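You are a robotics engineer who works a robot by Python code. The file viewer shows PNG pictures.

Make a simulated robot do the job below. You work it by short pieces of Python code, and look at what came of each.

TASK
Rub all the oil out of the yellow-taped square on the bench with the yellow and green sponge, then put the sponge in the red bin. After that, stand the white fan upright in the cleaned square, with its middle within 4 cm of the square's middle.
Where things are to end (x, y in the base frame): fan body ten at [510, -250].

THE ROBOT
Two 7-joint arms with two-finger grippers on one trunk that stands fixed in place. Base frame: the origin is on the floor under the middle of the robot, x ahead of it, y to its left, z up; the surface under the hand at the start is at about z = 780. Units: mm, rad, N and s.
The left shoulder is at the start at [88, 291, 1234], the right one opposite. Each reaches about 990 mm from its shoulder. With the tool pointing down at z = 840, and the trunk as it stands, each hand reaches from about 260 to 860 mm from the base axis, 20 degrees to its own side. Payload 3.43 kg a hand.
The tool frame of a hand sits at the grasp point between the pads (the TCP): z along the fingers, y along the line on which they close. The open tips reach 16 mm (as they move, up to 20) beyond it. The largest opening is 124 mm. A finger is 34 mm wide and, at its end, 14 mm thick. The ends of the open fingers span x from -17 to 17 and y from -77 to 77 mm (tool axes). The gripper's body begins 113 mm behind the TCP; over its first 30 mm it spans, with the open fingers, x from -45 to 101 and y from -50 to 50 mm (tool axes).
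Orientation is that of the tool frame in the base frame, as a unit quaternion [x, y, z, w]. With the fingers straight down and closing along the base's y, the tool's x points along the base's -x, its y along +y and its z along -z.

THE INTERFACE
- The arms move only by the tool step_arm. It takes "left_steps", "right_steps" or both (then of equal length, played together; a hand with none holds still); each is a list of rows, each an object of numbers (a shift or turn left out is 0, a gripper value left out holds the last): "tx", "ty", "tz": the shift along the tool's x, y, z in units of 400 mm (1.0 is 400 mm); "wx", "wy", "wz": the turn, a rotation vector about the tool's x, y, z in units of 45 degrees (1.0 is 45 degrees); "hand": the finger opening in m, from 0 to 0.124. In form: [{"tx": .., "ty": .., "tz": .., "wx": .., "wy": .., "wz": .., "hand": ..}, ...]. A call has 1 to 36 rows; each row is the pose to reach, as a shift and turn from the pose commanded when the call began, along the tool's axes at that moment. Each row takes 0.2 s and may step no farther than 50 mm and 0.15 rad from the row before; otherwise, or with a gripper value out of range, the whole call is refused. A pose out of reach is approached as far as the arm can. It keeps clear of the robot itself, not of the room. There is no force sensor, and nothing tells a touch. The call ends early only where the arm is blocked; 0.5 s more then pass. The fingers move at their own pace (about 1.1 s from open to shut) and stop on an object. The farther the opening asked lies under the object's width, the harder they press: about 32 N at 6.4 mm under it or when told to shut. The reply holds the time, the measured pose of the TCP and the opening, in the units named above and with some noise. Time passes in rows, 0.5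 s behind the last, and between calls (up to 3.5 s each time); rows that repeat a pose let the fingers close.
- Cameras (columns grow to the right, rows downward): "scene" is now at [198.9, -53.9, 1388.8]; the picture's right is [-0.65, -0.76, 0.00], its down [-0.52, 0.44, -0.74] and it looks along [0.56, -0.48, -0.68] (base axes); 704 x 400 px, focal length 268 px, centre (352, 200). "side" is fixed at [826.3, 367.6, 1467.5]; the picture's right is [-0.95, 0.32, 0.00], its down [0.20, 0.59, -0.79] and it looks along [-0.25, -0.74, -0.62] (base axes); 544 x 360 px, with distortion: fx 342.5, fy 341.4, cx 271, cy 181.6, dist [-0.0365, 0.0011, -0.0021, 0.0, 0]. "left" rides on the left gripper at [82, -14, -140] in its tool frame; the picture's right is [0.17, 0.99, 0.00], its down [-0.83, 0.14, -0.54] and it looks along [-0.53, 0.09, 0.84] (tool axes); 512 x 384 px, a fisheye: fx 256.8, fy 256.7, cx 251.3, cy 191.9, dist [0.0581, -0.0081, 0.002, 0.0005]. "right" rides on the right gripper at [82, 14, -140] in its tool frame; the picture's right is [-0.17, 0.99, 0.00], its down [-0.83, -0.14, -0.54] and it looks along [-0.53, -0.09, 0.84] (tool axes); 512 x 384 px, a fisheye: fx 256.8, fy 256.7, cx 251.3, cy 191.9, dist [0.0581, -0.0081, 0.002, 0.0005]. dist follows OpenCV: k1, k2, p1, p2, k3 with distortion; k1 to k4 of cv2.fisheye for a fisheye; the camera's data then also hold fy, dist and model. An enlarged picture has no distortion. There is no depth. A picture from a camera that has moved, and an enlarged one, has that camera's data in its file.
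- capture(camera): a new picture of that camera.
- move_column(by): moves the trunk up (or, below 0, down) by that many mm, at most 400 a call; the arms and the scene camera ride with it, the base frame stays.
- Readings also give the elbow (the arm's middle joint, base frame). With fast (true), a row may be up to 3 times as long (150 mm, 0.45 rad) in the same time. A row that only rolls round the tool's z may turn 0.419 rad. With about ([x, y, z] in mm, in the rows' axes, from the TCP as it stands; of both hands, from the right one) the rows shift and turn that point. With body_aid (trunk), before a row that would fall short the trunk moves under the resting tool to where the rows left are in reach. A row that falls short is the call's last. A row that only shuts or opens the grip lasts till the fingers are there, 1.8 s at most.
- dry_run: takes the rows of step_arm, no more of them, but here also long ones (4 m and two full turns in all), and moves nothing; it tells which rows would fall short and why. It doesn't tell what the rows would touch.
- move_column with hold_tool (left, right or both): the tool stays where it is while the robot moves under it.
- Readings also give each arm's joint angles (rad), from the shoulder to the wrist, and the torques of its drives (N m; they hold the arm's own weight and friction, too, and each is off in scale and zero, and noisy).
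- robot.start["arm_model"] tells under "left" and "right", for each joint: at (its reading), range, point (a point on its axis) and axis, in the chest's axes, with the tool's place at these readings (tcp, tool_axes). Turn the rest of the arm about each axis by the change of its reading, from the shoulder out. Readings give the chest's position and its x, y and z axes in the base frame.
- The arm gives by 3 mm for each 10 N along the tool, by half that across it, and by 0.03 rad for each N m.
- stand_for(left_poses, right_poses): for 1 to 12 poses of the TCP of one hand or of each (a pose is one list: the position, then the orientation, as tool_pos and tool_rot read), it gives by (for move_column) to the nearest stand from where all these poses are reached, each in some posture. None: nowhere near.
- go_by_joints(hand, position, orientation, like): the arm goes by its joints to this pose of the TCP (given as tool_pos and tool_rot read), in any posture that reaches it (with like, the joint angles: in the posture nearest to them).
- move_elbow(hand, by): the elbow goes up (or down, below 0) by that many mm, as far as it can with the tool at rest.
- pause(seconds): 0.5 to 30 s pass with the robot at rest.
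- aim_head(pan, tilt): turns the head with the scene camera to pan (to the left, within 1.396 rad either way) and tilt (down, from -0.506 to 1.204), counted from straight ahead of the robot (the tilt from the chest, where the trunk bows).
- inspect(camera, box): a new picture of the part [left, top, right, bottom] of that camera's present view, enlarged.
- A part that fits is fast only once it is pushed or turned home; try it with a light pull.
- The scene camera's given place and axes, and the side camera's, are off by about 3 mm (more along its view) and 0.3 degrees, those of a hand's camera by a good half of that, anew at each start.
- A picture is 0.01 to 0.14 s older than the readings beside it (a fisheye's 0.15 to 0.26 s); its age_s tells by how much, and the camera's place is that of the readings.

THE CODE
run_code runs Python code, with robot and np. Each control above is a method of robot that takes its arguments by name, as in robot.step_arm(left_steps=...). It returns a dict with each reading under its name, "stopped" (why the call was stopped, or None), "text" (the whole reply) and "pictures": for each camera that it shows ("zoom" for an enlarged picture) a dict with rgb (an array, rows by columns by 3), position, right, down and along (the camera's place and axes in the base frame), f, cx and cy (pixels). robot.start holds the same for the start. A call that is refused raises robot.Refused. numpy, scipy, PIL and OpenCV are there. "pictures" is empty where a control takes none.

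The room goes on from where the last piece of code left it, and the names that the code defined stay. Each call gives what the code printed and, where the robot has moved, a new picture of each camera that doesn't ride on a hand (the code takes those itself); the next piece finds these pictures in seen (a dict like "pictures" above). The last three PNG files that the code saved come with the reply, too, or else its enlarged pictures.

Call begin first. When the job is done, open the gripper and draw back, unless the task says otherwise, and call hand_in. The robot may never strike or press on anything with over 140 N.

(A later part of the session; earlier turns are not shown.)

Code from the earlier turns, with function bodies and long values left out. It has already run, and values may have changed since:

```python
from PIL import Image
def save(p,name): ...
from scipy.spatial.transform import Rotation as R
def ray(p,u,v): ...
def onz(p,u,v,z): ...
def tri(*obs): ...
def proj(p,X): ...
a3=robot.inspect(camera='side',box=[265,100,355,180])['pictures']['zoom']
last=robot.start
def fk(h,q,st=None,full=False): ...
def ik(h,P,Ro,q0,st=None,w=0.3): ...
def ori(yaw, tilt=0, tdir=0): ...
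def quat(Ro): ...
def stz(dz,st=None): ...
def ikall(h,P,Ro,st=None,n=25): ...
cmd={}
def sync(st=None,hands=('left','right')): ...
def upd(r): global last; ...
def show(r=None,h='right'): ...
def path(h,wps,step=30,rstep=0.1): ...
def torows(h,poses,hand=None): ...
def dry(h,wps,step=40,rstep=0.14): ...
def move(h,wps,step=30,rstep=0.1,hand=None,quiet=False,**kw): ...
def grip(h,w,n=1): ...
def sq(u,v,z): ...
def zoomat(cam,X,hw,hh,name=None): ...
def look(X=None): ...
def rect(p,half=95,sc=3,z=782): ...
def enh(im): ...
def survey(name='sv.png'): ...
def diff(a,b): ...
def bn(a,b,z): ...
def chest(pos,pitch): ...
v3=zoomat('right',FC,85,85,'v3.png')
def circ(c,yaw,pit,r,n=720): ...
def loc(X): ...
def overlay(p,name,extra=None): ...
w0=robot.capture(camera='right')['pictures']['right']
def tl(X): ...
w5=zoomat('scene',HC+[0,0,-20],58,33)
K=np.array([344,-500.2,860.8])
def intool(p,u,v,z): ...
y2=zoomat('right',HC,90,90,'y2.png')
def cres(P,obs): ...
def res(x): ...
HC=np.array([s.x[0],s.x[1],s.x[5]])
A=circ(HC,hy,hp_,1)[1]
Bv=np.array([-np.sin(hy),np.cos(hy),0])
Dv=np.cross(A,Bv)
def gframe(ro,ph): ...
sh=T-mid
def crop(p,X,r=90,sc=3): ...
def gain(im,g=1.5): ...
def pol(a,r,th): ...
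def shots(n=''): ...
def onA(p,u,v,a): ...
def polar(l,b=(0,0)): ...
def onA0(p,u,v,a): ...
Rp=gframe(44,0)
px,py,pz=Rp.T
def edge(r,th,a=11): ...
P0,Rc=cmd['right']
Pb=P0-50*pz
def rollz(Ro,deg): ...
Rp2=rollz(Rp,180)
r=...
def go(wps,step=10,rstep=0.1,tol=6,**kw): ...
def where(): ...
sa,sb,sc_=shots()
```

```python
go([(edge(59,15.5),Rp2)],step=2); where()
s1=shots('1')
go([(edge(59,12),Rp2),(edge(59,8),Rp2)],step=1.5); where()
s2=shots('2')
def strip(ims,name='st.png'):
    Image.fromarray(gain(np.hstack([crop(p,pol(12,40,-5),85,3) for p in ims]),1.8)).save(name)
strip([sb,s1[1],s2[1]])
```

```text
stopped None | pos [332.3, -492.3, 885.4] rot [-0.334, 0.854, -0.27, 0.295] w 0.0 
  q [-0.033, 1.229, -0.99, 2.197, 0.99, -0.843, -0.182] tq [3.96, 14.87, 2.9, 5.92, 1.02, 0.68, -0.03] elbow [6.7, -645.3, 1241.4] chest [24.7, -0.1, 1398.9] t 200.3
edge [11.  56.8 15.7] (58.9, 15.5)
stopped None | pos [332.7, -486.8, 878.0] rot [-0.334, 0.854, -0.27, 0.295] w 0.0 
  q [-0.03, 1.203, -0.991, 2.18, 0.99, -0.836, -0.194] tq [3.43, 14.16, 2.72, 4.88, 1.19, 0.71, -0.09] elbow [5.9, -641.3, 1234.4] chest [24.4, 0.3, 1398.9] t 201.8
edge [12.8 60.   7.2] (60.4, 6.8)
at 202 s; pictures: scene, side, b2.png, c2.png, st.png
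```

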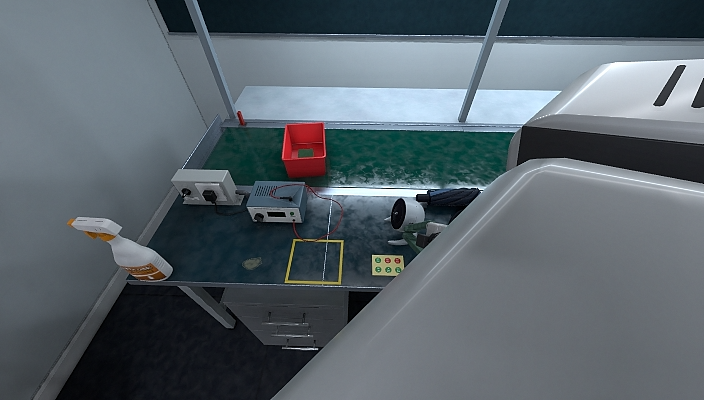

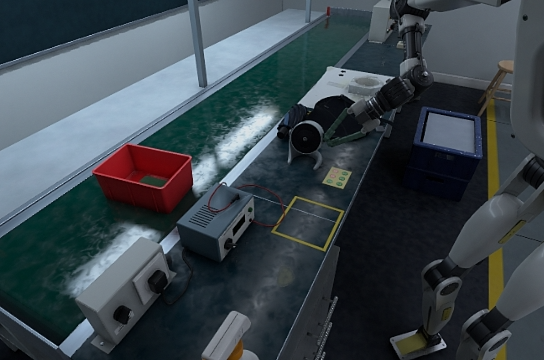

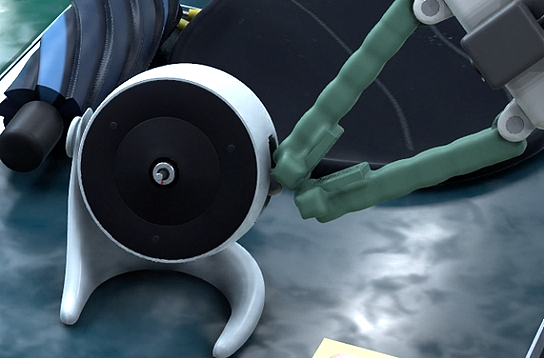

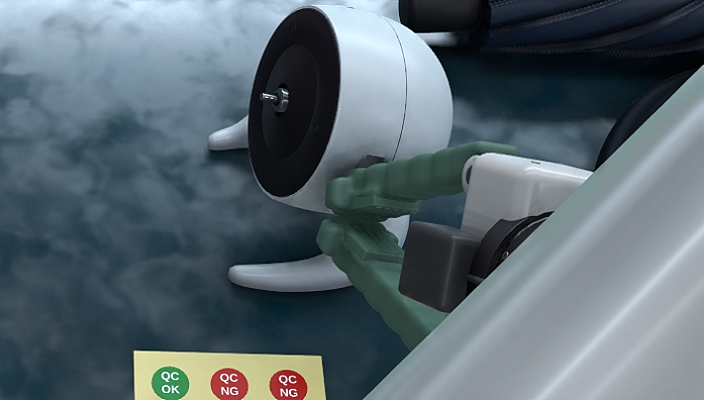

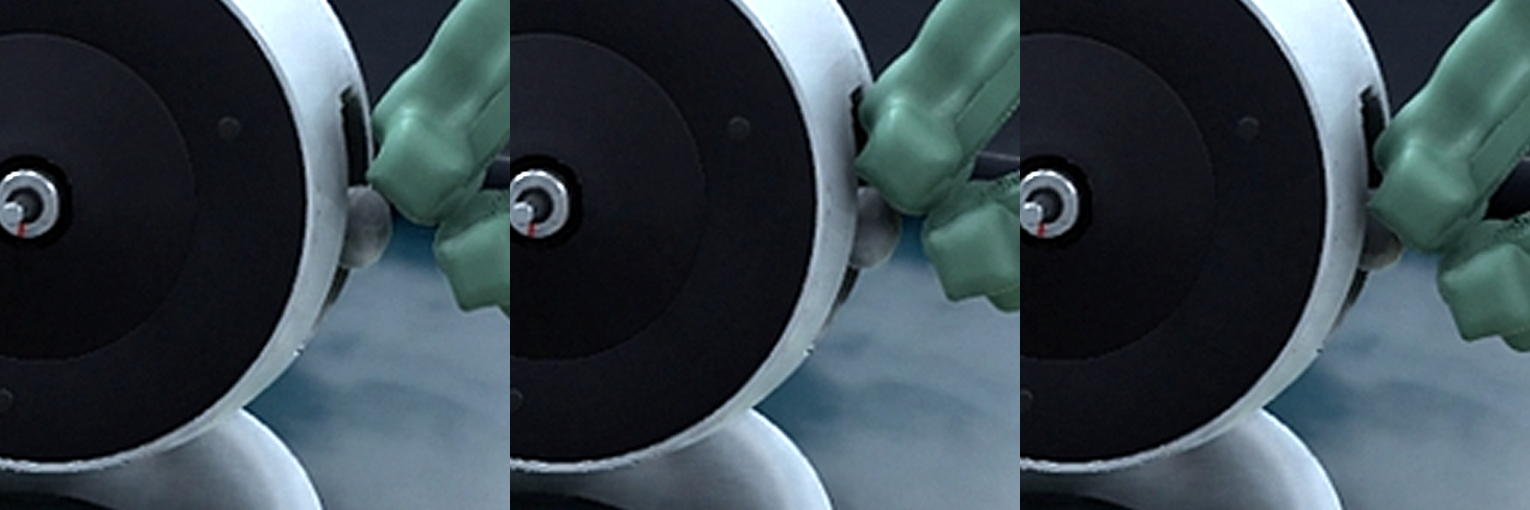

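```python
go([(edge(58,4.5),Rp2)],step=1.2); where()
s3=shots('1')
go([(edge(58,1),Rp2)],step=1.2); where()
s4=shots('2')
strip([s2[1],s3[1],s4[1]])
```

```text
stopped None | pos [333.5, -486.9, 874.3] rot [-0.334, 0.854, -0.27, 0.295] w 0.0 
  q [-0.024, 1.194, -0.991, 2.169, 0.979, -0.836, -0.19] tq [5.0, 14.48, 3.71, 5.72, 1.16, 0.87, -0.02] elbow [5.5, -635.9, 1232.2] chest [24.4, 0.1, 1398.9] t 203.1
edge [12.  59.3  3.6] (59.4, 3.5)
stopped None | pos [334.8, -485.4, 871.0] rot [-0.333, 0.854, -0.27, 0.296] w 0.0 
  q [-0.023, 1.187, -0.991, 2.162, 0.979, -0.833, -0.194] tq [3.53, 14.07, 3.16, 5.03, 1.22, 0.73, -0.05] elbow [5.0, -640.5, 1226.2] chest [24.5, 0.1, 1398.9] t 204.1
edge [12.8 59.3 -0.2] (59.3, -0.2)
at 204 s; pictures: scene, side, b2.png, c2.png, st.png
```

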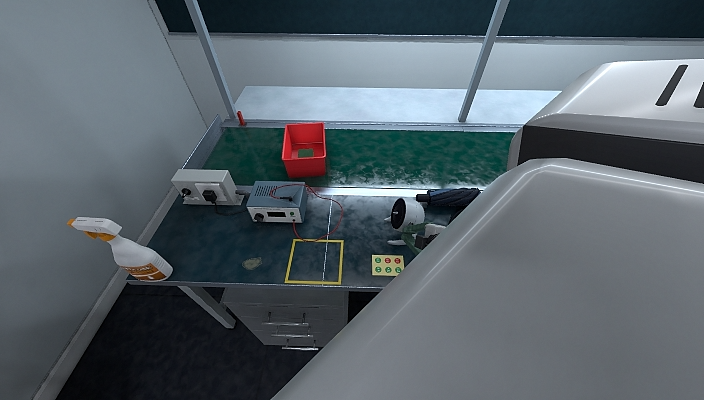

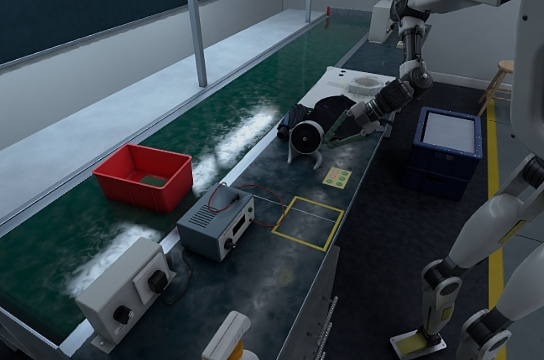

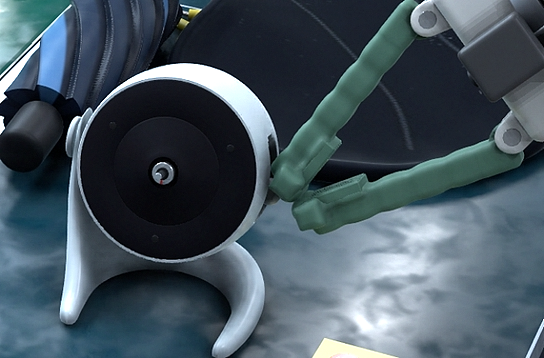

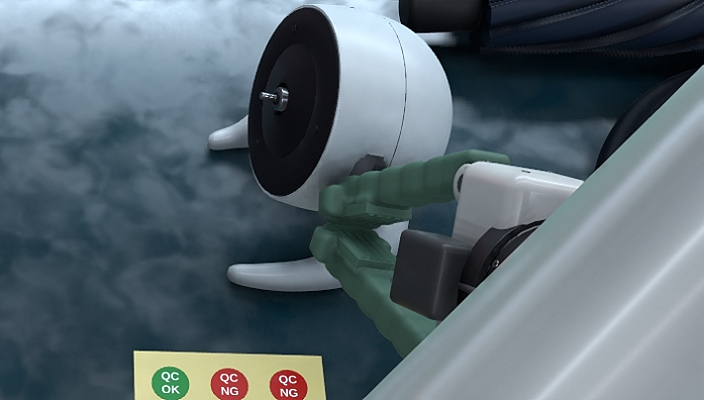

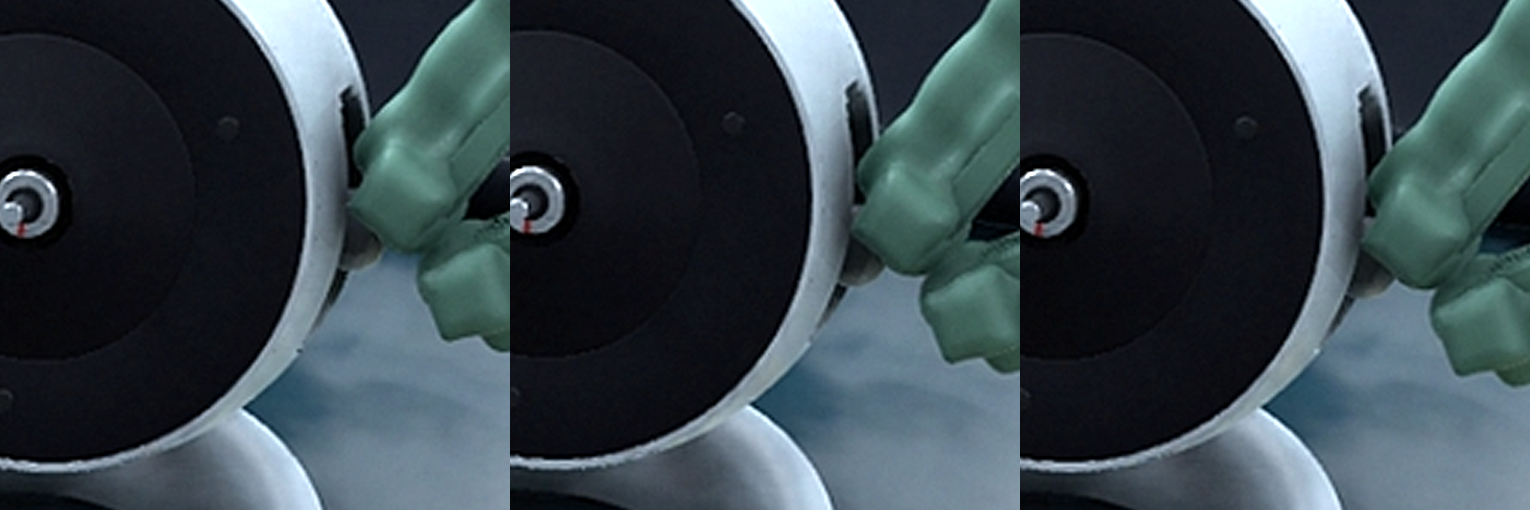

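```python
go([(edge(58,-3),Rp2)],step=1.2); where()
s5=shots('1')
go([(edge(58.3,-6.5),Rp2)],step=1.2); where()
s6=shots('2')
strip([s4[1],s5[1],s6[1]])
```

```text
stopped None | pos [334.6, -486.8, 868.4] rot [-0.333, 0.854, -0.27, 0.296] w 0.0 
  q [-0.019, 1.178, -0.99, 2.149, 0.969, -0.831, -0.187] tq [3.88, 13.77, 2.91, 5.55, 1.01, 0.7, -0.09] elbow [5.4, -636.1, 1226.6] chest [24.6, 0.0, 1398.9] t 205.2
edge [10.8 58.6 -2.2] (58.6, -2.2)
stopped None | pos [335.4, -485.1, 864.2] rot [-0.334, 0.854, -0.27, 0.295] w 0.0 
  q [-0.017, 1.166, -0.991, 2.138, 0.967, -0.827, -0.188] tq [3.62, 13.73, 2.6, 5.79, 1.04, 0.81, -0.02] elbow [5.9, -635.2, 1224.6] chest [24.6, 0.0, 1398.9] t 206.0
edge [11.1 59.  -6.8] (59.4, -6.6)
at 206 s; pictures: scene, side, b2.png, c2.png, st.png
```

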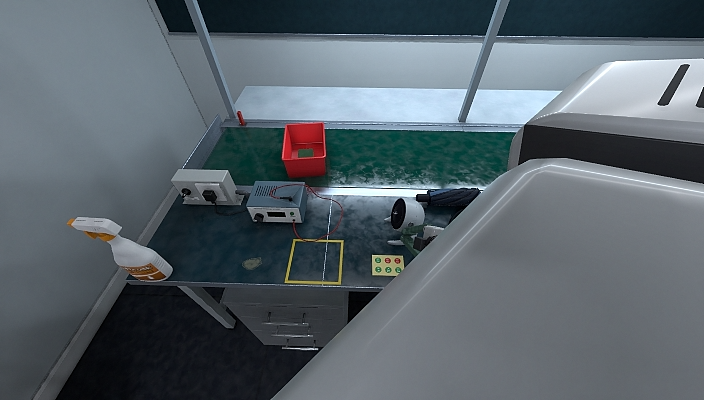

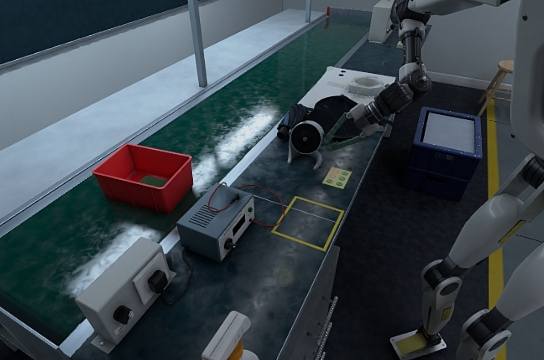

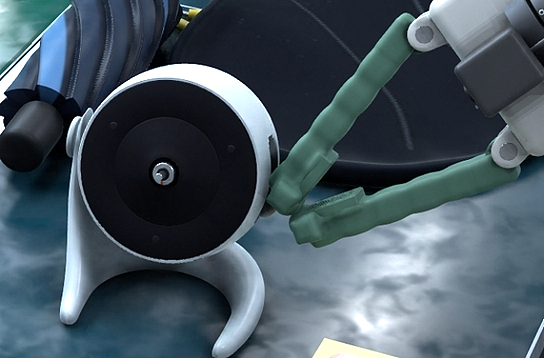

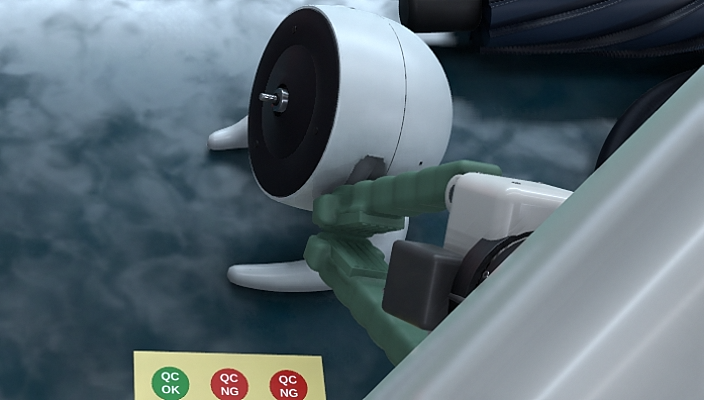

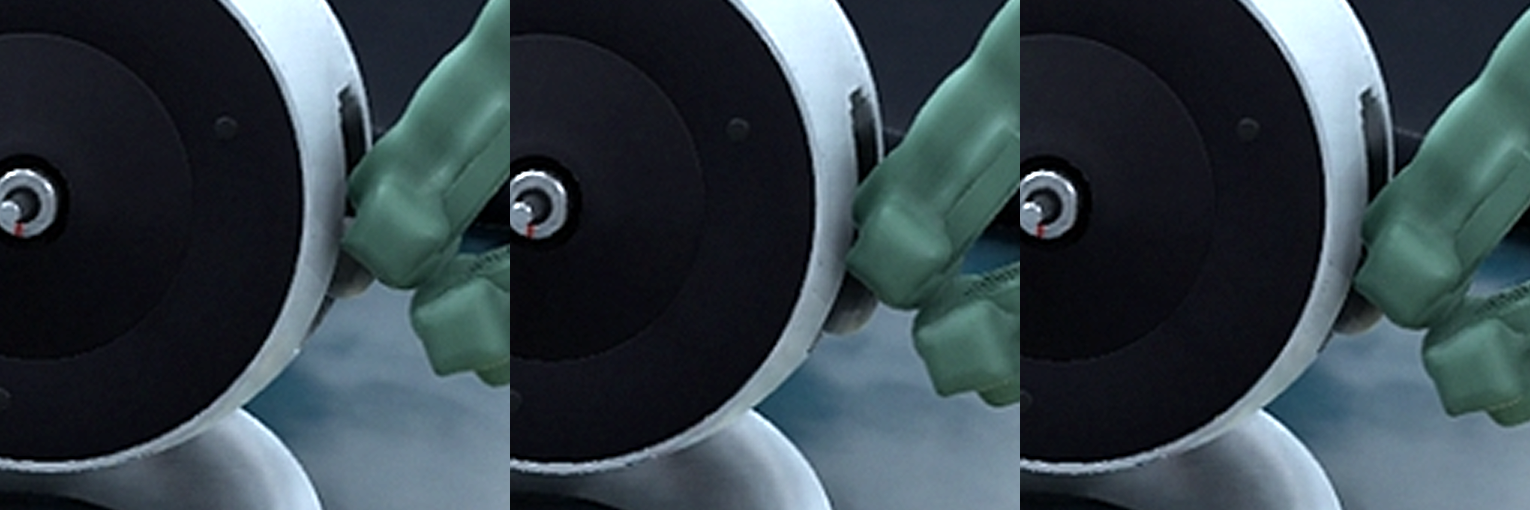

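```python
go([(edge(64,0),Rp2),(edge(85,12),Rp2),(edge(120,25),Rp2)],step=5)
n1=zoomat('side',pol(12,10,0),45,30); n2=zoomat('scene',HC+[0,0,-20],58,33); n3=zoomat('right',pol(12,50,0),70,70,'n3.png')
Image.fromarray(gain(np.hstack([crop(a3,[380,-530,865],110,2.4),crop(n1,[387,-532,865],132,2)]),1.8)).save('cmp2.png')
Image.fromarray(gain(np.hstack([crop(w5,K,80),crop(n2,pol(12,56,-10),80)]))).save('cmp1.png')
```

```text
stopped None | pos [283.8, -467.5, 917.0] rot [-0.334, 0.854, -0.27, 0.294] w 0.0 
  q [-0.204, 1.168, -0.965, 2.363, 1.276, -0.784, -0.513] tq [0.43, 11.92, 1.78, 6.44, 0.92, 1.01, -0.11] elbow [-25.4, -635.8, 1231.0] chest [24.2, 0.8, 1400.2] t 209.9
at 210 s; pictures: scene, side, n3.png, cmp2.png, cmp1.png
```

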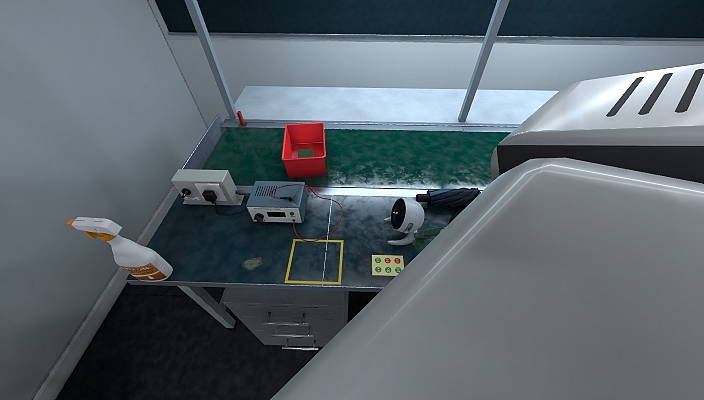

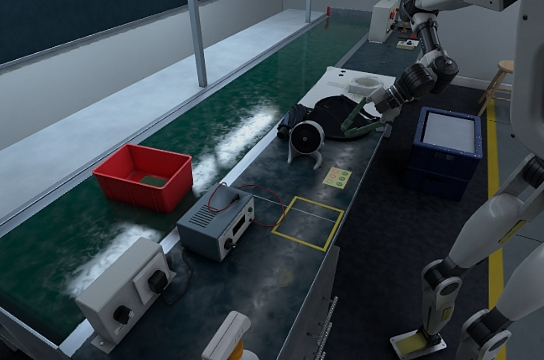

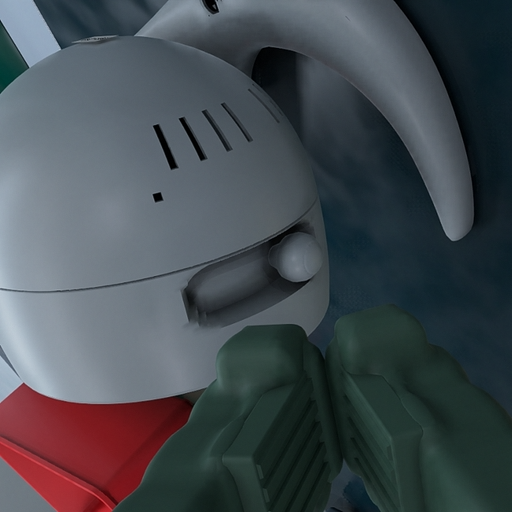

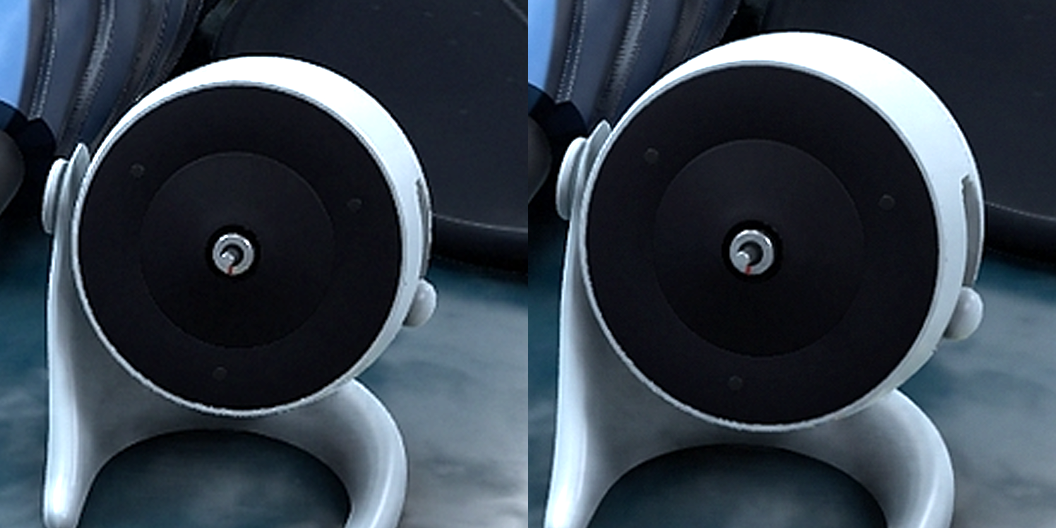

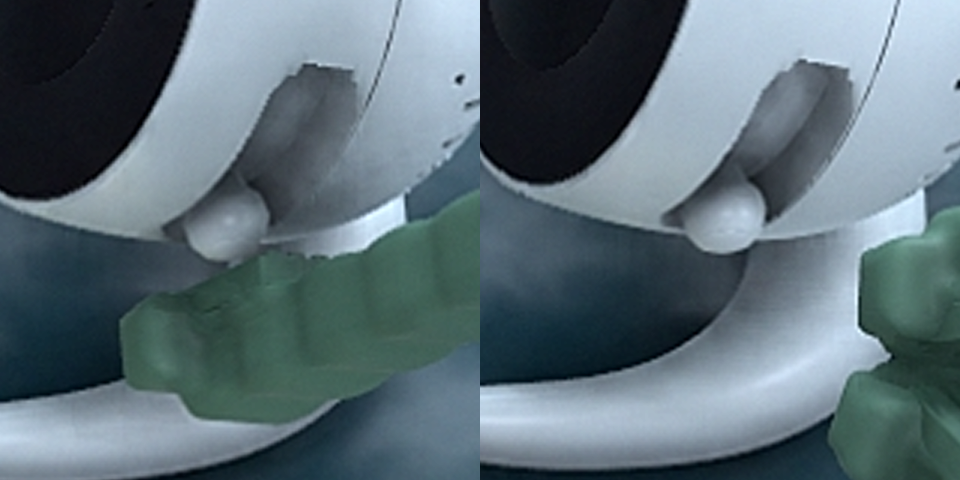

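```python
def gframe3(ro,ph,ps): return gframe(ro,ph)@R.from_euler('z',-ps,degrees=True).as_matrix()
LV=pol(11,56.5,-11)
footpts=np.array([onz(y2,*uv,799) for uv in [(78,215),(88,265),(110,315),(140,355)]]); fr=np.array([7,9,11,12.])
FP=np.array([footpts[i]+(footpts[i+1]-footpts[i])*t for i in range(3) for t in np.linspace(0,1,6)]); FR=np.array([fr[i]+(fr[i+1]-fr[i])*t for i in range(3) for t in np.linspace(0,1,6)])
FP[:,2]-=FR
PV=np.array([HC+a*A+b*Bv+d*Dv for a,b,d in [(-4,-61,14),(-11,-61,9),(3,-61,9),(-4,-69,8),(-10,-69,5),(3,-69,5)]])
def boxdist(Pts,G,Ro,half,sgn,wsh=12):
    # finger: tip inner corner at (y=half,z=16), splay 13 deg
    L=(Pts-G)@Ro; al=np.radians(13.); y=sgn*L[:,1]-half; z=L[:,2]-16
    s=y*np.sin(al)+z*np.cos(al); n=y*np.cos(al)-z*np.sin(al); x=np.abs(L[:,0])
    def bd(hw,s0,s1,n0,n1): return np.sqrt(np.maximum(x-hw,0)**2+np.maximum(np.maximum(s0-s,s-s1),0)**2+np.maximum(np.maximum(n0-n,n-n1),0)**2)
    return np.minimum(bd(17,-14,0,0,14),bd(wsh,-110,0,0,16))
res_=[]
for ro in range(30,48,2):
  for ph in range(10,60,5):
    for ps in (0,5,10,14):
      for dz in (-8,-4):
        Ro=gframe3(ro,ph,ps); Gc=HC+dz*Ro[:,2]-1*Ro[:,0]
        if np.tan(np.radians(13))*np.tan(np.radians(ph))+0.07<np.sin(np.radians(ps)): continue
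        cl=min(boxdist(LV[None],Gc,Ro,h,-1,17)[0]-6.5 for h in (56,62))
        cf=min((boxdist(FP,Gc,Ro,h,-1)-FR).min() for h in (56,62))
        cp=min(boxdist(PV,Gc,Ro,h,1).min()-3 for h in (56,62))
        res_.append((min(cl-3,cf,cp),ro,ph,ps,dz,cl,cf,cp))
res_.sort(reverse=True); print(np.array(res_[:14]).round(1))
Ro=gframe3(35,35,10); print('check sign',(Ro.T@(LV-HC)))
```

```text
[[ 7.2 46.  55.   0.  -4.  11.   7.2 10.5]
 [ 6.7 46.  50.   0.  -4.   9.9  6.7 10.2]
 [ 6.6 46.  55.   5.  -4.  15.6  6.6 15.4]
 [ 6.6 44.  55.   0.  -8.   9.7  6.6 10.2]
 [ 6.5 46.  55.   0.  -8.  11.2  6.5 12.2]
 [ 6.5 44.  55.   5.  -4.  14.1  6.5 13.5]
 [ 6.5 44.  55.   0.  -4.   9.5  7.3  8.5]
 [ 6.4 46.  50.   5.  -4.  14.5  6.4 14.8]
 [ 6.3 46.  50.   0.  -8.  10.1  6.3 12.7]
 [ 6.1 38.  55.   5.  -4.   9.6  6.1  8. ]
 [ 6.1 42.  55.   5.  -4.  12.6  6.1 11.6]
 [ 6.1 40.  55.   5.  -4.  11.1  6.1  9.7]
 [ 6.  46.  45.   5.  -4.  13.1  6.  14.5]
 [ 6.  44.  50.   5.  -4.  13.1  6.  12.8]]
check sign [ 30.82 -46.98 -12.52]
at 210 s; pictures: none, as the robot has not moved
```

```python
Rz=np.array(res_)
for ph in (25,30,35,40,45): print(Rz[Rz[:,2]==ph][:3].round(1))
c2=zoomat('side',[240,-660,800],80,53,'cap1.png')
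for ro,ph,ps in [(38,35,5),(40,40,5),(42,45,5)]:
    Ro=gframe3(ro,ph,ps); print(ro,ph,ps,Ro[:,2])
    q=np.array([0.2,1.3,-1.2,2.0,0.3,-0.5,-2.4])
    for P,yw in [(HC-100*Ro[:,2],0),(HC,0),(HC+sh,0),(HC+sh,30),(HC+sh,-30)]:
        R2=R.from_euler('z',yw,degrees=True).as_matrix()@Ro
        q2,e=ik('right',P,R2,q); print('  ',P,yw,q2,round(e,1),fk('right',q2,full=True)[2][3])
```

```text
[[ 4.3 38.  25.  10.  -8.   7.3  4.3 13. ]
 [ 3.6 46.  25.  10.  -4.   9.9  3.6 17.8]
 [ 3.5 36.  25.  10.  -8.   6.5  5.6 10.9]]
[[ 4.6 36.  30.  10.  -8.   8.   4.6 10.7]
 [ 4.6 46.  30.   5.  -4.   7.8  4.6 15. ]
 [ 4.2 46.  30.  10.  -4.  12.1  4.2 17.8]]
[[ 5.2 34.  35.  10.  -8.   8.4  5.2  8.5]
 [ 5.1 46.  35.   5.  -4.   9.7  5.1 14.5]
 [ 4.7 46.  35.  10.  -4.  14.2  4.7 18. ]]
[[ 5.6 46.  40.   5.  -4.  11.5  5.6 14.4]
 [ 5.3 32.  40.  10.  -8.   8.3  5.8  6.7]
 [ 5.1 46.  40.  10.  -4.  16.   5.1 18.4]]
[[ 6.  46.  45.   5.  -4.  13.1  6.  14.5]
 [ 5.8 46.  45.   0.  -8.   8.8  5.9 13.5]
 [ 5.6 46.  45.   0.  -4.   8.6  6.3 10.4]]
38 35 5 [ 0.87  0.26 -0.42]
   [ 298.83 -568.8   908.24] 0 [-0.01  1.47 -1.32  1.7   1.12  0.19 -2.71] 0.0 [  29.64 -669.62 1323.99]
   [ 385.82 -543.27  866.05] 0 [ 0.15  1.33 -1.19  1.61  0.83  0.15 -2.74] 0.0 [  37.77 -656.66 1272.83]
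   [ 497.78 -250.62  866.05] 0 [ 1.11  0.8  -2.2   1.81  1.08 -0.6  -2.95] 0.0 [ 239.73 -548.24 1184.68]
   [ 497.78 -250.62  866.05] 30 [ 1.03  1.02 -1.82  1.7   0.43  0.06 -2.95] 0.0 [ 189.81 -602.14 1220.13]
   [ 497.78 -250.62  866.05] -30 [ 1.14  0.57 -2.23  1.76  1.42 -1.15 -2.95] 34.4 [ 283.47 -474.87 1154.87]
40 40 5 [ 0.89  0.3  -0.34]
   [ 296.78 -573.1   900.43] 0 [-0.04  1.38 -1.28  1.56  1.19  0.3  -2.66] 0.0 [  18.17 -662.1  1293.61]
   [ 385.82 -543.27  866.05] 0 [ 0.14  1.27 -1.18  1.51  0.9   0.26 -2.73] 0.0 [  33.2  -649.06 1252.2 ]
   [ 497.78 -250.62  866.05] 0 [ 1.11  0.77 -2.27  1.74  1.19 -0.51 -2.95] 0.0 [ 242.89 -539.56 1177.29]
   [ 497.78 -250.62  866.05] 30 [ 1.    0.99 -1.83  1.61  0.51  0.19 -2.95] 0.0 [ 190.02 -596.04 1209.8 ]
   [ 497.78 -250.62  866.05] -30 [ 1.08  0.59 -2.2   1.71  1.42 -0.99 -2.95] 41.2 [ 265.2  -482.34 1143.4 ]
42 45 5 [ 0.9   0.34 -0.26]
   [ 295.65 -577.46  892.53] 0 [-0.06  1.28 -1.23  1.39  1.25  0.41 -2.6 ] 0.0 [   5.76 -650.41 1260.46]
   [ 385.82 -543.27  866.05] 0 [ 0.13  1.21 -1.17  1.4   0.97  0.38 -2.7 ] 0.0 [  28.86 -639.07 1229.51]
   [ 497.78 -250.62  866.05] 0 [ 1.07  0.75 -2.27  1.65  1.25 -0.4  -2.95] 0.0 [ 237.04 -534.36 1166.36]
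   [ 497.78 -250.62  866.05] 30 [ 0.95  0.96 -1.79  1.52  0.57  0.33 -2.95] 0.0 [ 186.93 -588.44 1195.5 ]
   [ 497.78 -250.62  866.05] -30 [ 0.99  0.6  -2.13  1.63  1.42 -0.8  -2.95] 46.1 [ 241.4  -486.64 1127.34]
at 210 s; pictures: cap1.png
```

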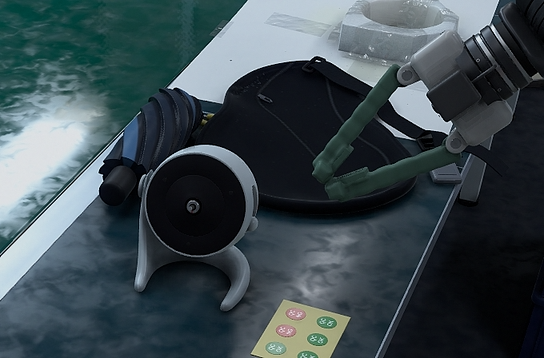

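```python
Rf=rollz(gframe3(35,35,10),180); xt,yt,zt=Rf.T
G=HC-7*zt+1*xt; pre=G-100*zt
print(Rf)
for nm,v in [('cam',[125,35,-125]),('cam',[125,-10,-125]),('cam',[125,35,-170]),('body',[101,50,-113]),('body',[101,-50,-113])]: print(nm,G+Rf@v,pre+Rf@v)
print('pouch',tri((c2,265,98),(w0,215,300)) if False else '', onz(c2,340,212,782), tri((c2,270,102),(v3,0,0)) if False else '')
print('lever',tl(LV))
P0=np.array(last['right_tool_pos']); sync(hands=('right',))
Pm=pre+[0,0,25]
dry('right',[(Pm,Rf),(pre,Rf),(G,Rf),(G+[0,0,40],Rf),(G+sh+[0,0,40],Rf),(G+sh,Rf),(pre+sh,Rf)],step=25)
for p,r_ in path('right',[(Pm,Rf)],step=25): print(loc(p+r_@[0,0,16]),np.linalg.norm(p+r_@[0,0,16]-HC).round(0))
```

```text
[[-0.05 -0.53  0.85]
 [-0.79  0.54  0.28]
 [-0.61 -0.66 -0.45]]
cam [ 248.54 -661.7   825.39] [ 163.65 -690.08  870.  ]
cam [ 272.2  -685.99  854.97] [ 187.32 -714.36  899.58]
cam [ 210.34 -674.47  845.46] [ 125.46 -702.85  890.07]
body [ 252.14 -631.18  824.75] [ 167.25 -659.55  869.36]
body [ 304.72 -685.15  890.49] [ 219.84 -713.53  935.1 ]
pouch  [ 181.51 -601.54  782.  ] 
lever [-31.8  47.   -5.5]
every row is in reach
[  2.1 105.   45.2] 114.0
[-5.6 94.3 51.5] 108.0
[-13.3  83.7  57.9] 103.0
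[-21.1  73.2  64.4] 100.0
[-28.9  62.8  71. ] 99.0
[-36.8  52.5  77.6] 101.0
[-44.8  42.3  84.3] 104.0
at 210 s; pictures: scene, side
```

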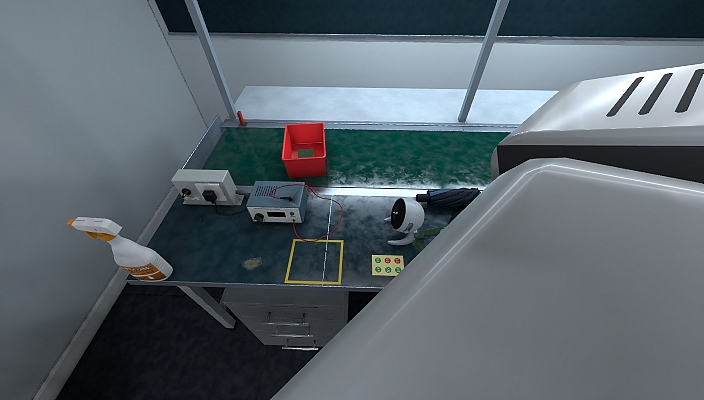

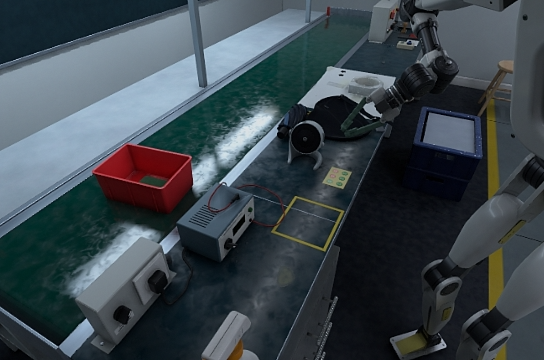

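```python
go([(Pm,Rf)],step=15,rstep=0.08)
grip('right',0.124); grip('right',0.124,2)
sync(hands=('right',))
go([(pre,Rf)],step=10)
print(tl(last['right_tool_pos']))
g1=zoomat('right',HC,130,130); overlay(g1,'g1.png')
g2=zoomat('side',[300,-600,850],80,53); Image.fromarray(gain(np.asarray(g2['rgb']),1.8)).save('g2.png')
g0=robot.capture(camera='right')['pictures']['right']; save(g0,'h.png')
```

```text
stopped None | pos [294.1, -572.6, 940.2] rot [-0.462, 0.713, -0.127, 0.512] w 0.0 
  q [-0.304, 1.574, -1.056, 1.778, 1.126, 0.211, 0.408] tq [2.03, 17.82, 0.8, -0.37, 1.75, 0.58, -0.1] elbow [37.9, -675.5, 1364.9] chest [24.4, 0.5, 1400.1] t 212.1
stopped None | pos [293.9, -572.2, 940.4] rot [-0.462, 0.713, -0.127, 0.512] w 123.8 
  q [-0.305, 1.574, -1.058, 1.778, 1.126, 0.211, 0.408] tq [2.53, 17.1, 0.77, -0.33, 1.68, 0.69, -0.07] elbow [37.9, -675.5, 1364.9] chest [24.3, 0.9, 1400.1] t 213.4
stopped None | pos [294.0, -572.3, 940.4] rot [-0.462, 0.713, -0.127, 0.512] w 123.8 
  q [-0.305, 1.574, -1.056, 1.778, 1.126, 0.211, 0.408] tq [2.52, 17.39, 0.57, -0.29, 1.68, 0.62, -0.04] elbow [37.9, -675.5, 1364.9] chest [24.3, 0.8, 1400.1] t 213.9
stopped None | pos [297.3, -576.0, 912.1] rot [-0.46, 0.713, -0.133, 0.513] w 123.8 
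  q [-0.272, 1.487, -1.028, 1.696, 1.066, 0.234, 0.398] tq [1.87, 18.37, 1.44, -0.06, 1.67, 0.55, -0.03] elbow [20.4, -674.4, 1336.5] chest [24.2, 0.7, 1400.1] t 214.9
[  1.8  -1.4 -98. ]
at 215 s; pictures: scene, side, g1.png, g2.png, h.png
```

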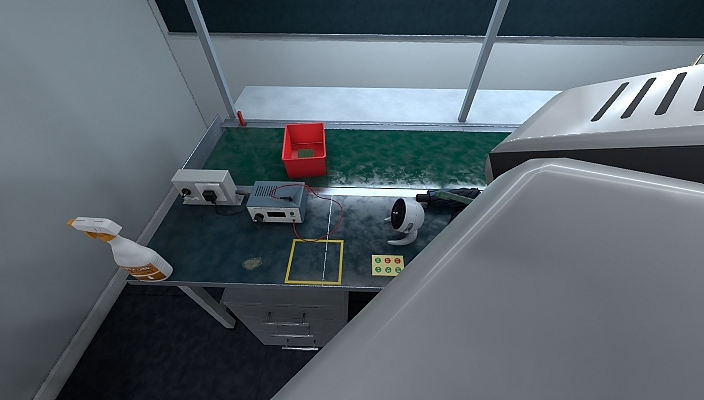

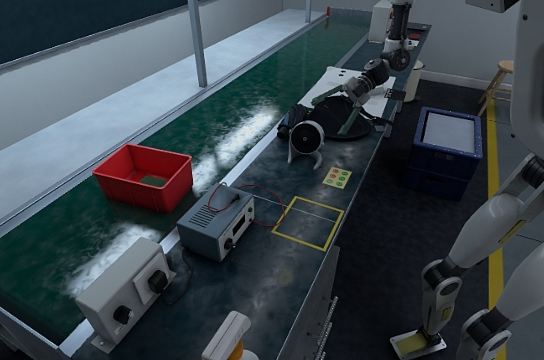

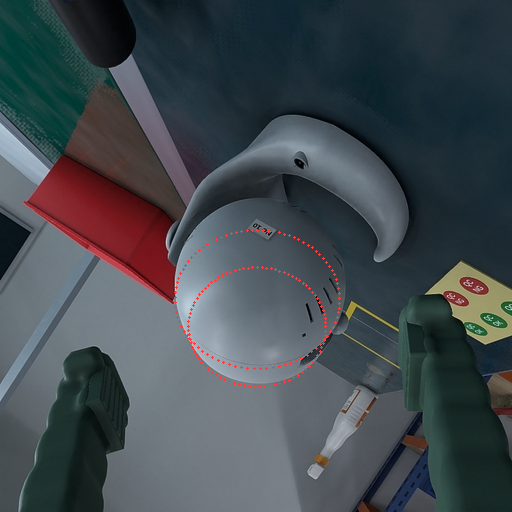

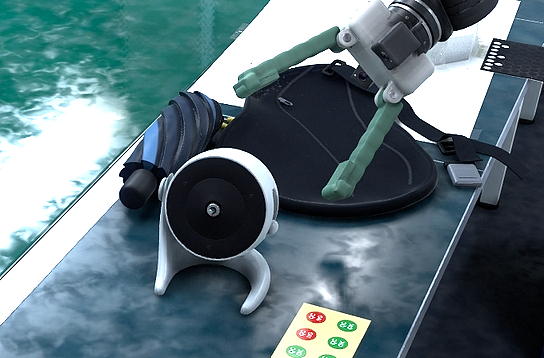

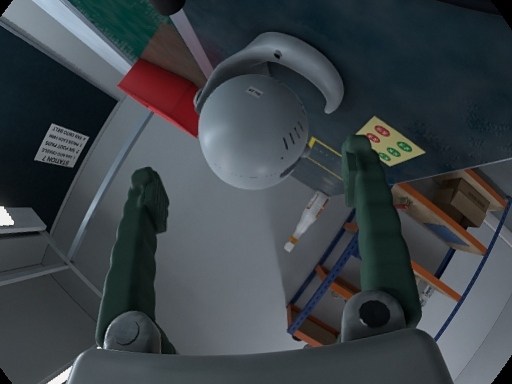

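```python
print('zip',tri((c2,265,99),(w0,302,346)))
print('zip',tri((a3,345,31),(w0,302,346)))
print('seam end',tri((a3,434,156),(w0,205,298)))
print('seam mid',tri((a3,418,106),(w0,240,318)),tri((a3,370,60),(w0,268,337)))
go([(G-35*zt,Rf)],step=8)
print(tl(last['right_tool_pos']))
g1=zoomat('right',HC,150,150); overlay(g1,'g1.png')
g2=zoomat('side',[340,-570,850],54,36); Image.fromarray(gain(np.asarray(g2['rgb']),1.8)).save('g2.png')
g3=zoomat('scene',HC+[0,0,-20],58,33,'g3.png')
```

```text
zip (array([ 148.3, -862.3,  795.5]), [2.1, 2.1])
zip (array([ 148.8, -860.8,  796.7]), [2.1, 2.1])
seam end (array([ 178.1, -631.6,  790.5]), [1.4, 1.4])
seam mid (array([ 173.2, -680.2,  814.4]), [3.5, 3.5]) (array([ 163.5, -762.8,  811. ]), [11.0, 11.0])
stopped None | pos [353.4, -557.4, 883.7] rot [-0.461, 0.714, -0.135, 0.51] w 123.8 
  q [-0.133, 1.396, -0.951, 1.665, 0.833, 0.208, 0.342] tq [3.01, 18.93, 2.25, 0.7, 1.73, 0.63, -0.08] elbow [22.3, -665.2, 1303.4] chest [24.3, 0.8, 1400.1] t 217.1
[  1.2  -2.2 -32.4]
at 217 s; pictures: scene, side, g1.png, g2.png, g3.png
```

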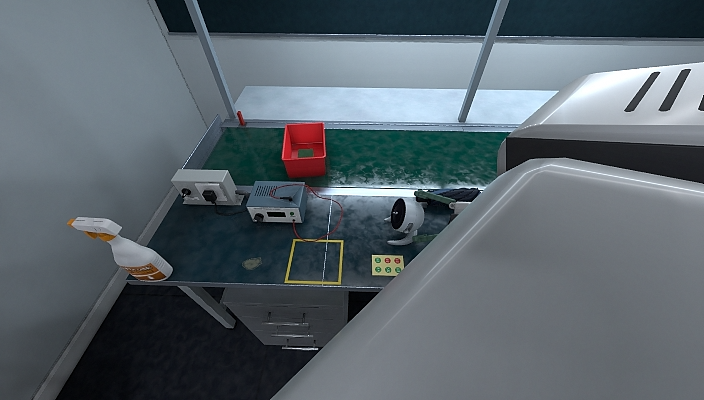

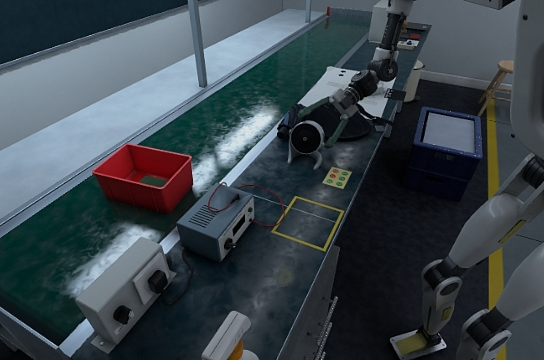

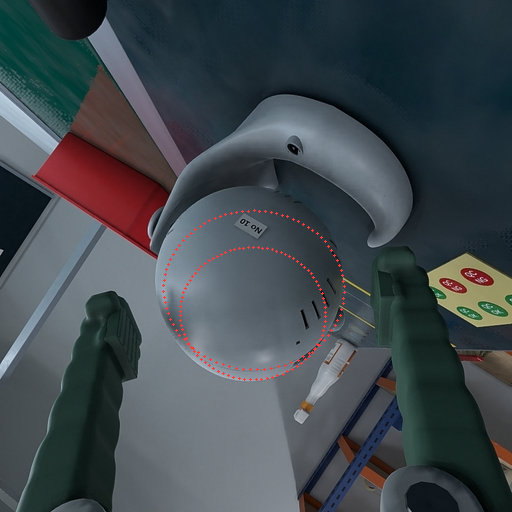

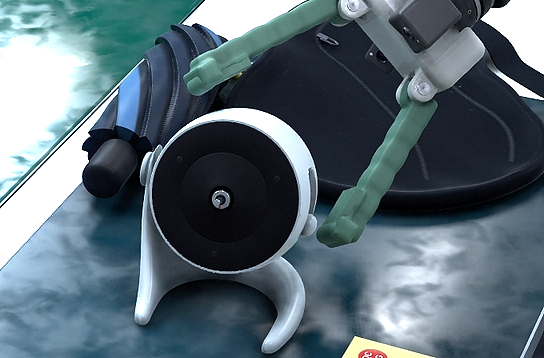

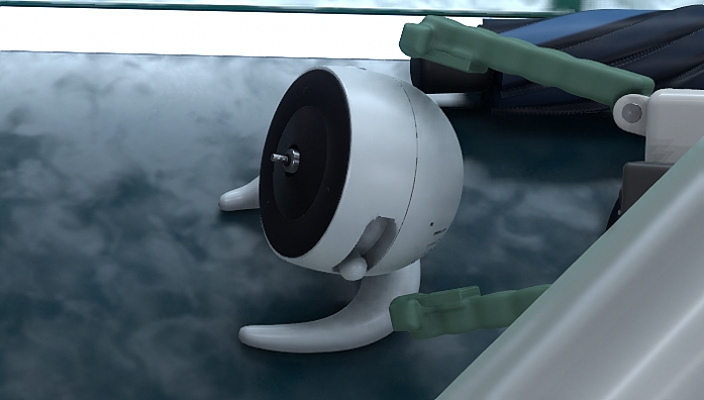

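```python
go([(G-15*zt,Rf)],step=5)
print(tl(last['right_tool_pos']))
g1=zoomat('right',HC,170,170); save(g1,'g0.png')
go([(G-2*zt,Rf)],step=3)
print(tl(last['right_tool_pos']))
g1=zoomat('right',HC,170,170); Image.fromarray(gain(np.asarray(g1['rgb']),1.5)).save('g1.png')
g2=zoomat('side',HC+[0,0,-15],48,32); Image.fromarray(gain(np.asarray(g2['rgb']),1.8)).save('g2.png')
g3=zoomat('scene',HC+[0,0,-20],58,33,'g3.png')
```

```text
stopped None | pos [369.3, -551.5, 874.5] rot [-0.462, 0.713, -0.133, 0.51] w 123.8 
  q [-0.084, 1.358, -0.934, 1.642, 0.764, 0.204, 0.325] tq [3.65, 19.34, 3.35, 0.7, 1.64, 0.61, -0.06] elbow [21.9, -660.8, 1289.7] chest [24.4, 0.8, 1400.1] t 218.2
[  1.3  -1.3 -13.1]
stopped None | pos [379.5, -548.8, 868.4] rot [-0.462, 0.713, -0.133, 0.51] w 123.8 
  q [-0.056, 1.337, -0.925, 1.628, 0.724, 0.202, 0.316] tq [4.56, 19.28, 3.57, 1.21, 1.61, 0.59, 0.02] elbow [24.1, -660.3, 1280.4] chest [24.3, 0.8, 1400.1] t 219.5
[ 2.3 -1.2 -1. ]
at 220 s; pictures: scene, side, g1.png, g2.png, g3.png
```

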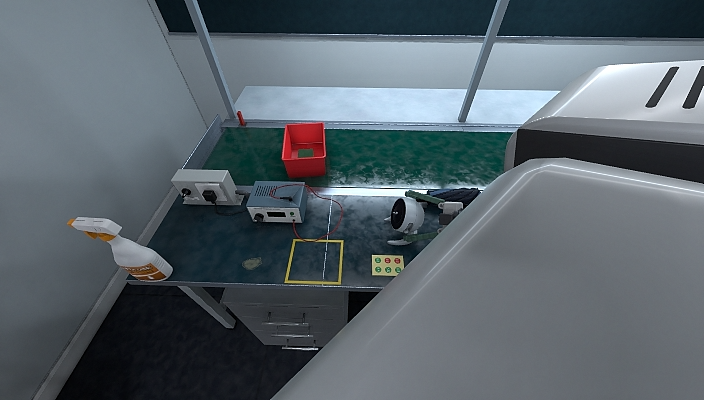

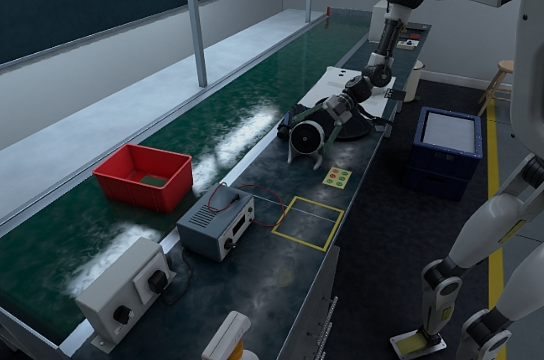

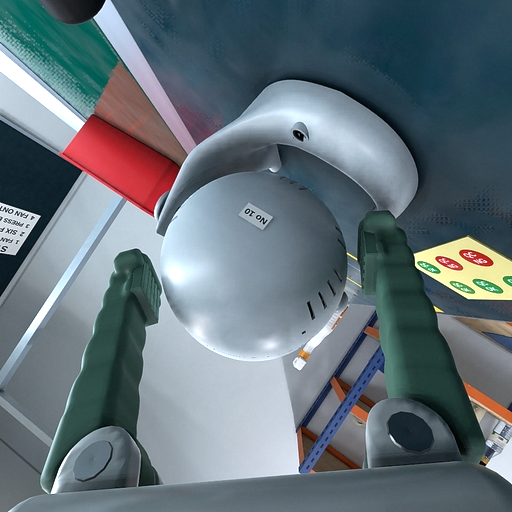

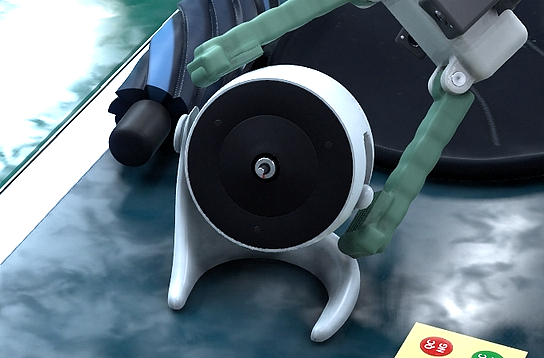

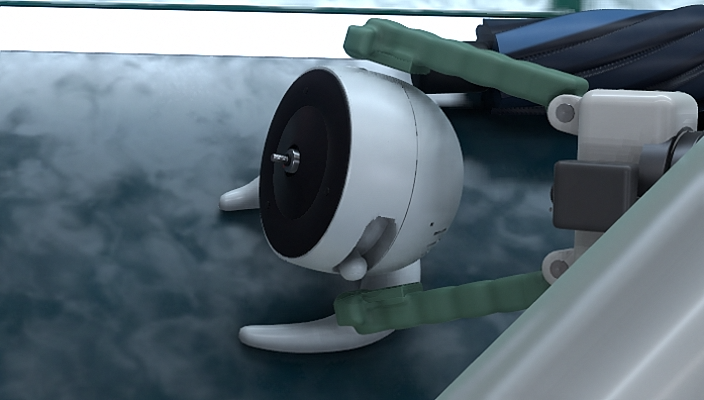

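```python
def sphere_in_tool(p,pts):
    Pt=np.array(last['right_tool_pos']); Rt=R.from_quat(last['right_tool_rot']).as_matrix()
    D=np.array([Rt.T@ray(p,*q)[1] for q in pts]); o=Rt.T@(p['position']-Pt)
    n=np.linalg.lstsq(D,np.ones(len(D)),rcond=None)[0]; c=1/np.linalg.norm(n); n*=c; s=np.sqrt(1-c*c)
    for r in (53,54.5,56): print(r,(o+n*r/s).round(1))
    print(np.degrees(np.arccos(D@n)).round(2))
sphere_in_tool(g1,[(161,262),(172,220),(200,188),(255,171),(315,194),(340,230),(348,265),(340,305),(175,315)])
print('model',R.from_quat(last['right_tool_rot']).as_matrix().T@(HC-np.array(last['right_tool_pos'])))
```

```text
53 [-2.   0.6  5.3]
54.5 [-4.4  0.2  9.4]
56 [-6.7 -0.2 13.5]
[18.3  18.39 18.48 18.45 18.35 18.19 18.39 18.53 18.35]
model [-3.3   1.22  7.98]
at 220 s; pictures: none, as the robot has not moved
```

```python
Pc,Rc=cmd['right']
go([(Pc-2*xt+0.3*yt,Rc)],step=2)
grip('right',0.116); grip('right',0.110); grip('right',0.105); grip('right',0.098); grip('right',0.098,2)
Pg,Rgr=cmd['right']; Pg=Pg.copy(); Pgm=np.array(last['right_tool_pos'])
hold1=robot.capture(camera='right')['pictures']['right']
g1=zoomat('right',HC,170,170); Image.fromarray(gain(np.asarray(g1['rgb']),1.5)).save('g1.png')
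g2=zoomat('side',HC+[0,0,-15],48,32); Image.fromarray(gain(np.asarray(g2['rgb']),1.8)).save('g2.png')
g3=zoomat('scene',HC+[0,0,-20],58,33,'g3.png')
```

```text
stopped None | pos [380.1, -546.9, 870.4] rot [-0.461, 0.713, -0.135, 0.51] w 123.8 
  q [-0.058, 1.34, -0.925, 1.637, 0.726, 0.197, 0.312] tq [4.31, 19.09, 3.52, 1.02, 1.56, 0.67, -0.05] elbow [22.3, -659.9, 1283.7] chest [24.3, 0.8, 1400.1] t 220.0
stopped None | pos [380.1, -546.8, 870.4] rot [-0.461, 0.713, -0.135, 0.51] w 115.5 
  q [-0.058, 1.34, -0.925, 1.637, 0.726, 0.197, 0.312] tq [4.52, 18.77, 3.5, 0.64, 1.66, 0.72, -0.05] elbow [22.3, -659.9, 1283.7] chest [24.3, 0.8, 1400.1] t 220.6
stopped None | pos [379.8, -546.3, 871.1] rot [-0.461, 0.713, -0.135, 0.51] w 110.6 
  q [-0.058, 1.34, -0.925, 1.637, 0.726, 0.197, 0.314] tq [3.51, 18.03, 2.56, 1.28, 1.06, 0.77, -0.09] elbow [22.3, -659.9, 1283.7] chest [24.3, 0.8, 1400.1] t 221.2
stopped None | pos [379.9, -546.3, 871.0] rot [-0.461, 0.713, -0.135, 0.511] w 110.6 
  q [-0.058, 1.339, -0.925, 1.635, 0.728, 0.197, 0.314] tq [2.35, 16.86, 1.67, 1.13, 0.57, 0.97, 0.08] elbow [21.5, -659.0, 1279.3] chest [24.3, 0.7, 1400.1] t 222.5
stopped None | pos [379.8, -546.2, 871.1] rot [-0.461, 0.713, -0.136, 0.51] w 110.6 
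  q [-0.059, 1.337, -0.925, 1.635, 0.731, 0.197, 0.312] tq [2.54, 17.02, 1.87, 1.63, 0.59, 0.79, -0.04] elbow [20.7, -660.6, 1281.3] chest [24.2, 0.8, 1400.1] t 222.9
stopped None | pos [379.8, -546.2, 871.1] rot [-0.461, 0.713, -0.136, 0.51] w 110.6 
  q [-0.059, 1.337, -0.925, 1.635, 0.73, 0.197, 0.312] tq [2.14, 16.94, 1.55, 1.38, 0.65, 0.88, -0.08] elbow [20.7, -660.6, 1281.3] chest [24.3, 0.8, 1400.1] t 223.4
at 223 s; pictures: scene, side, g1.png, g2.png, g3.png
```

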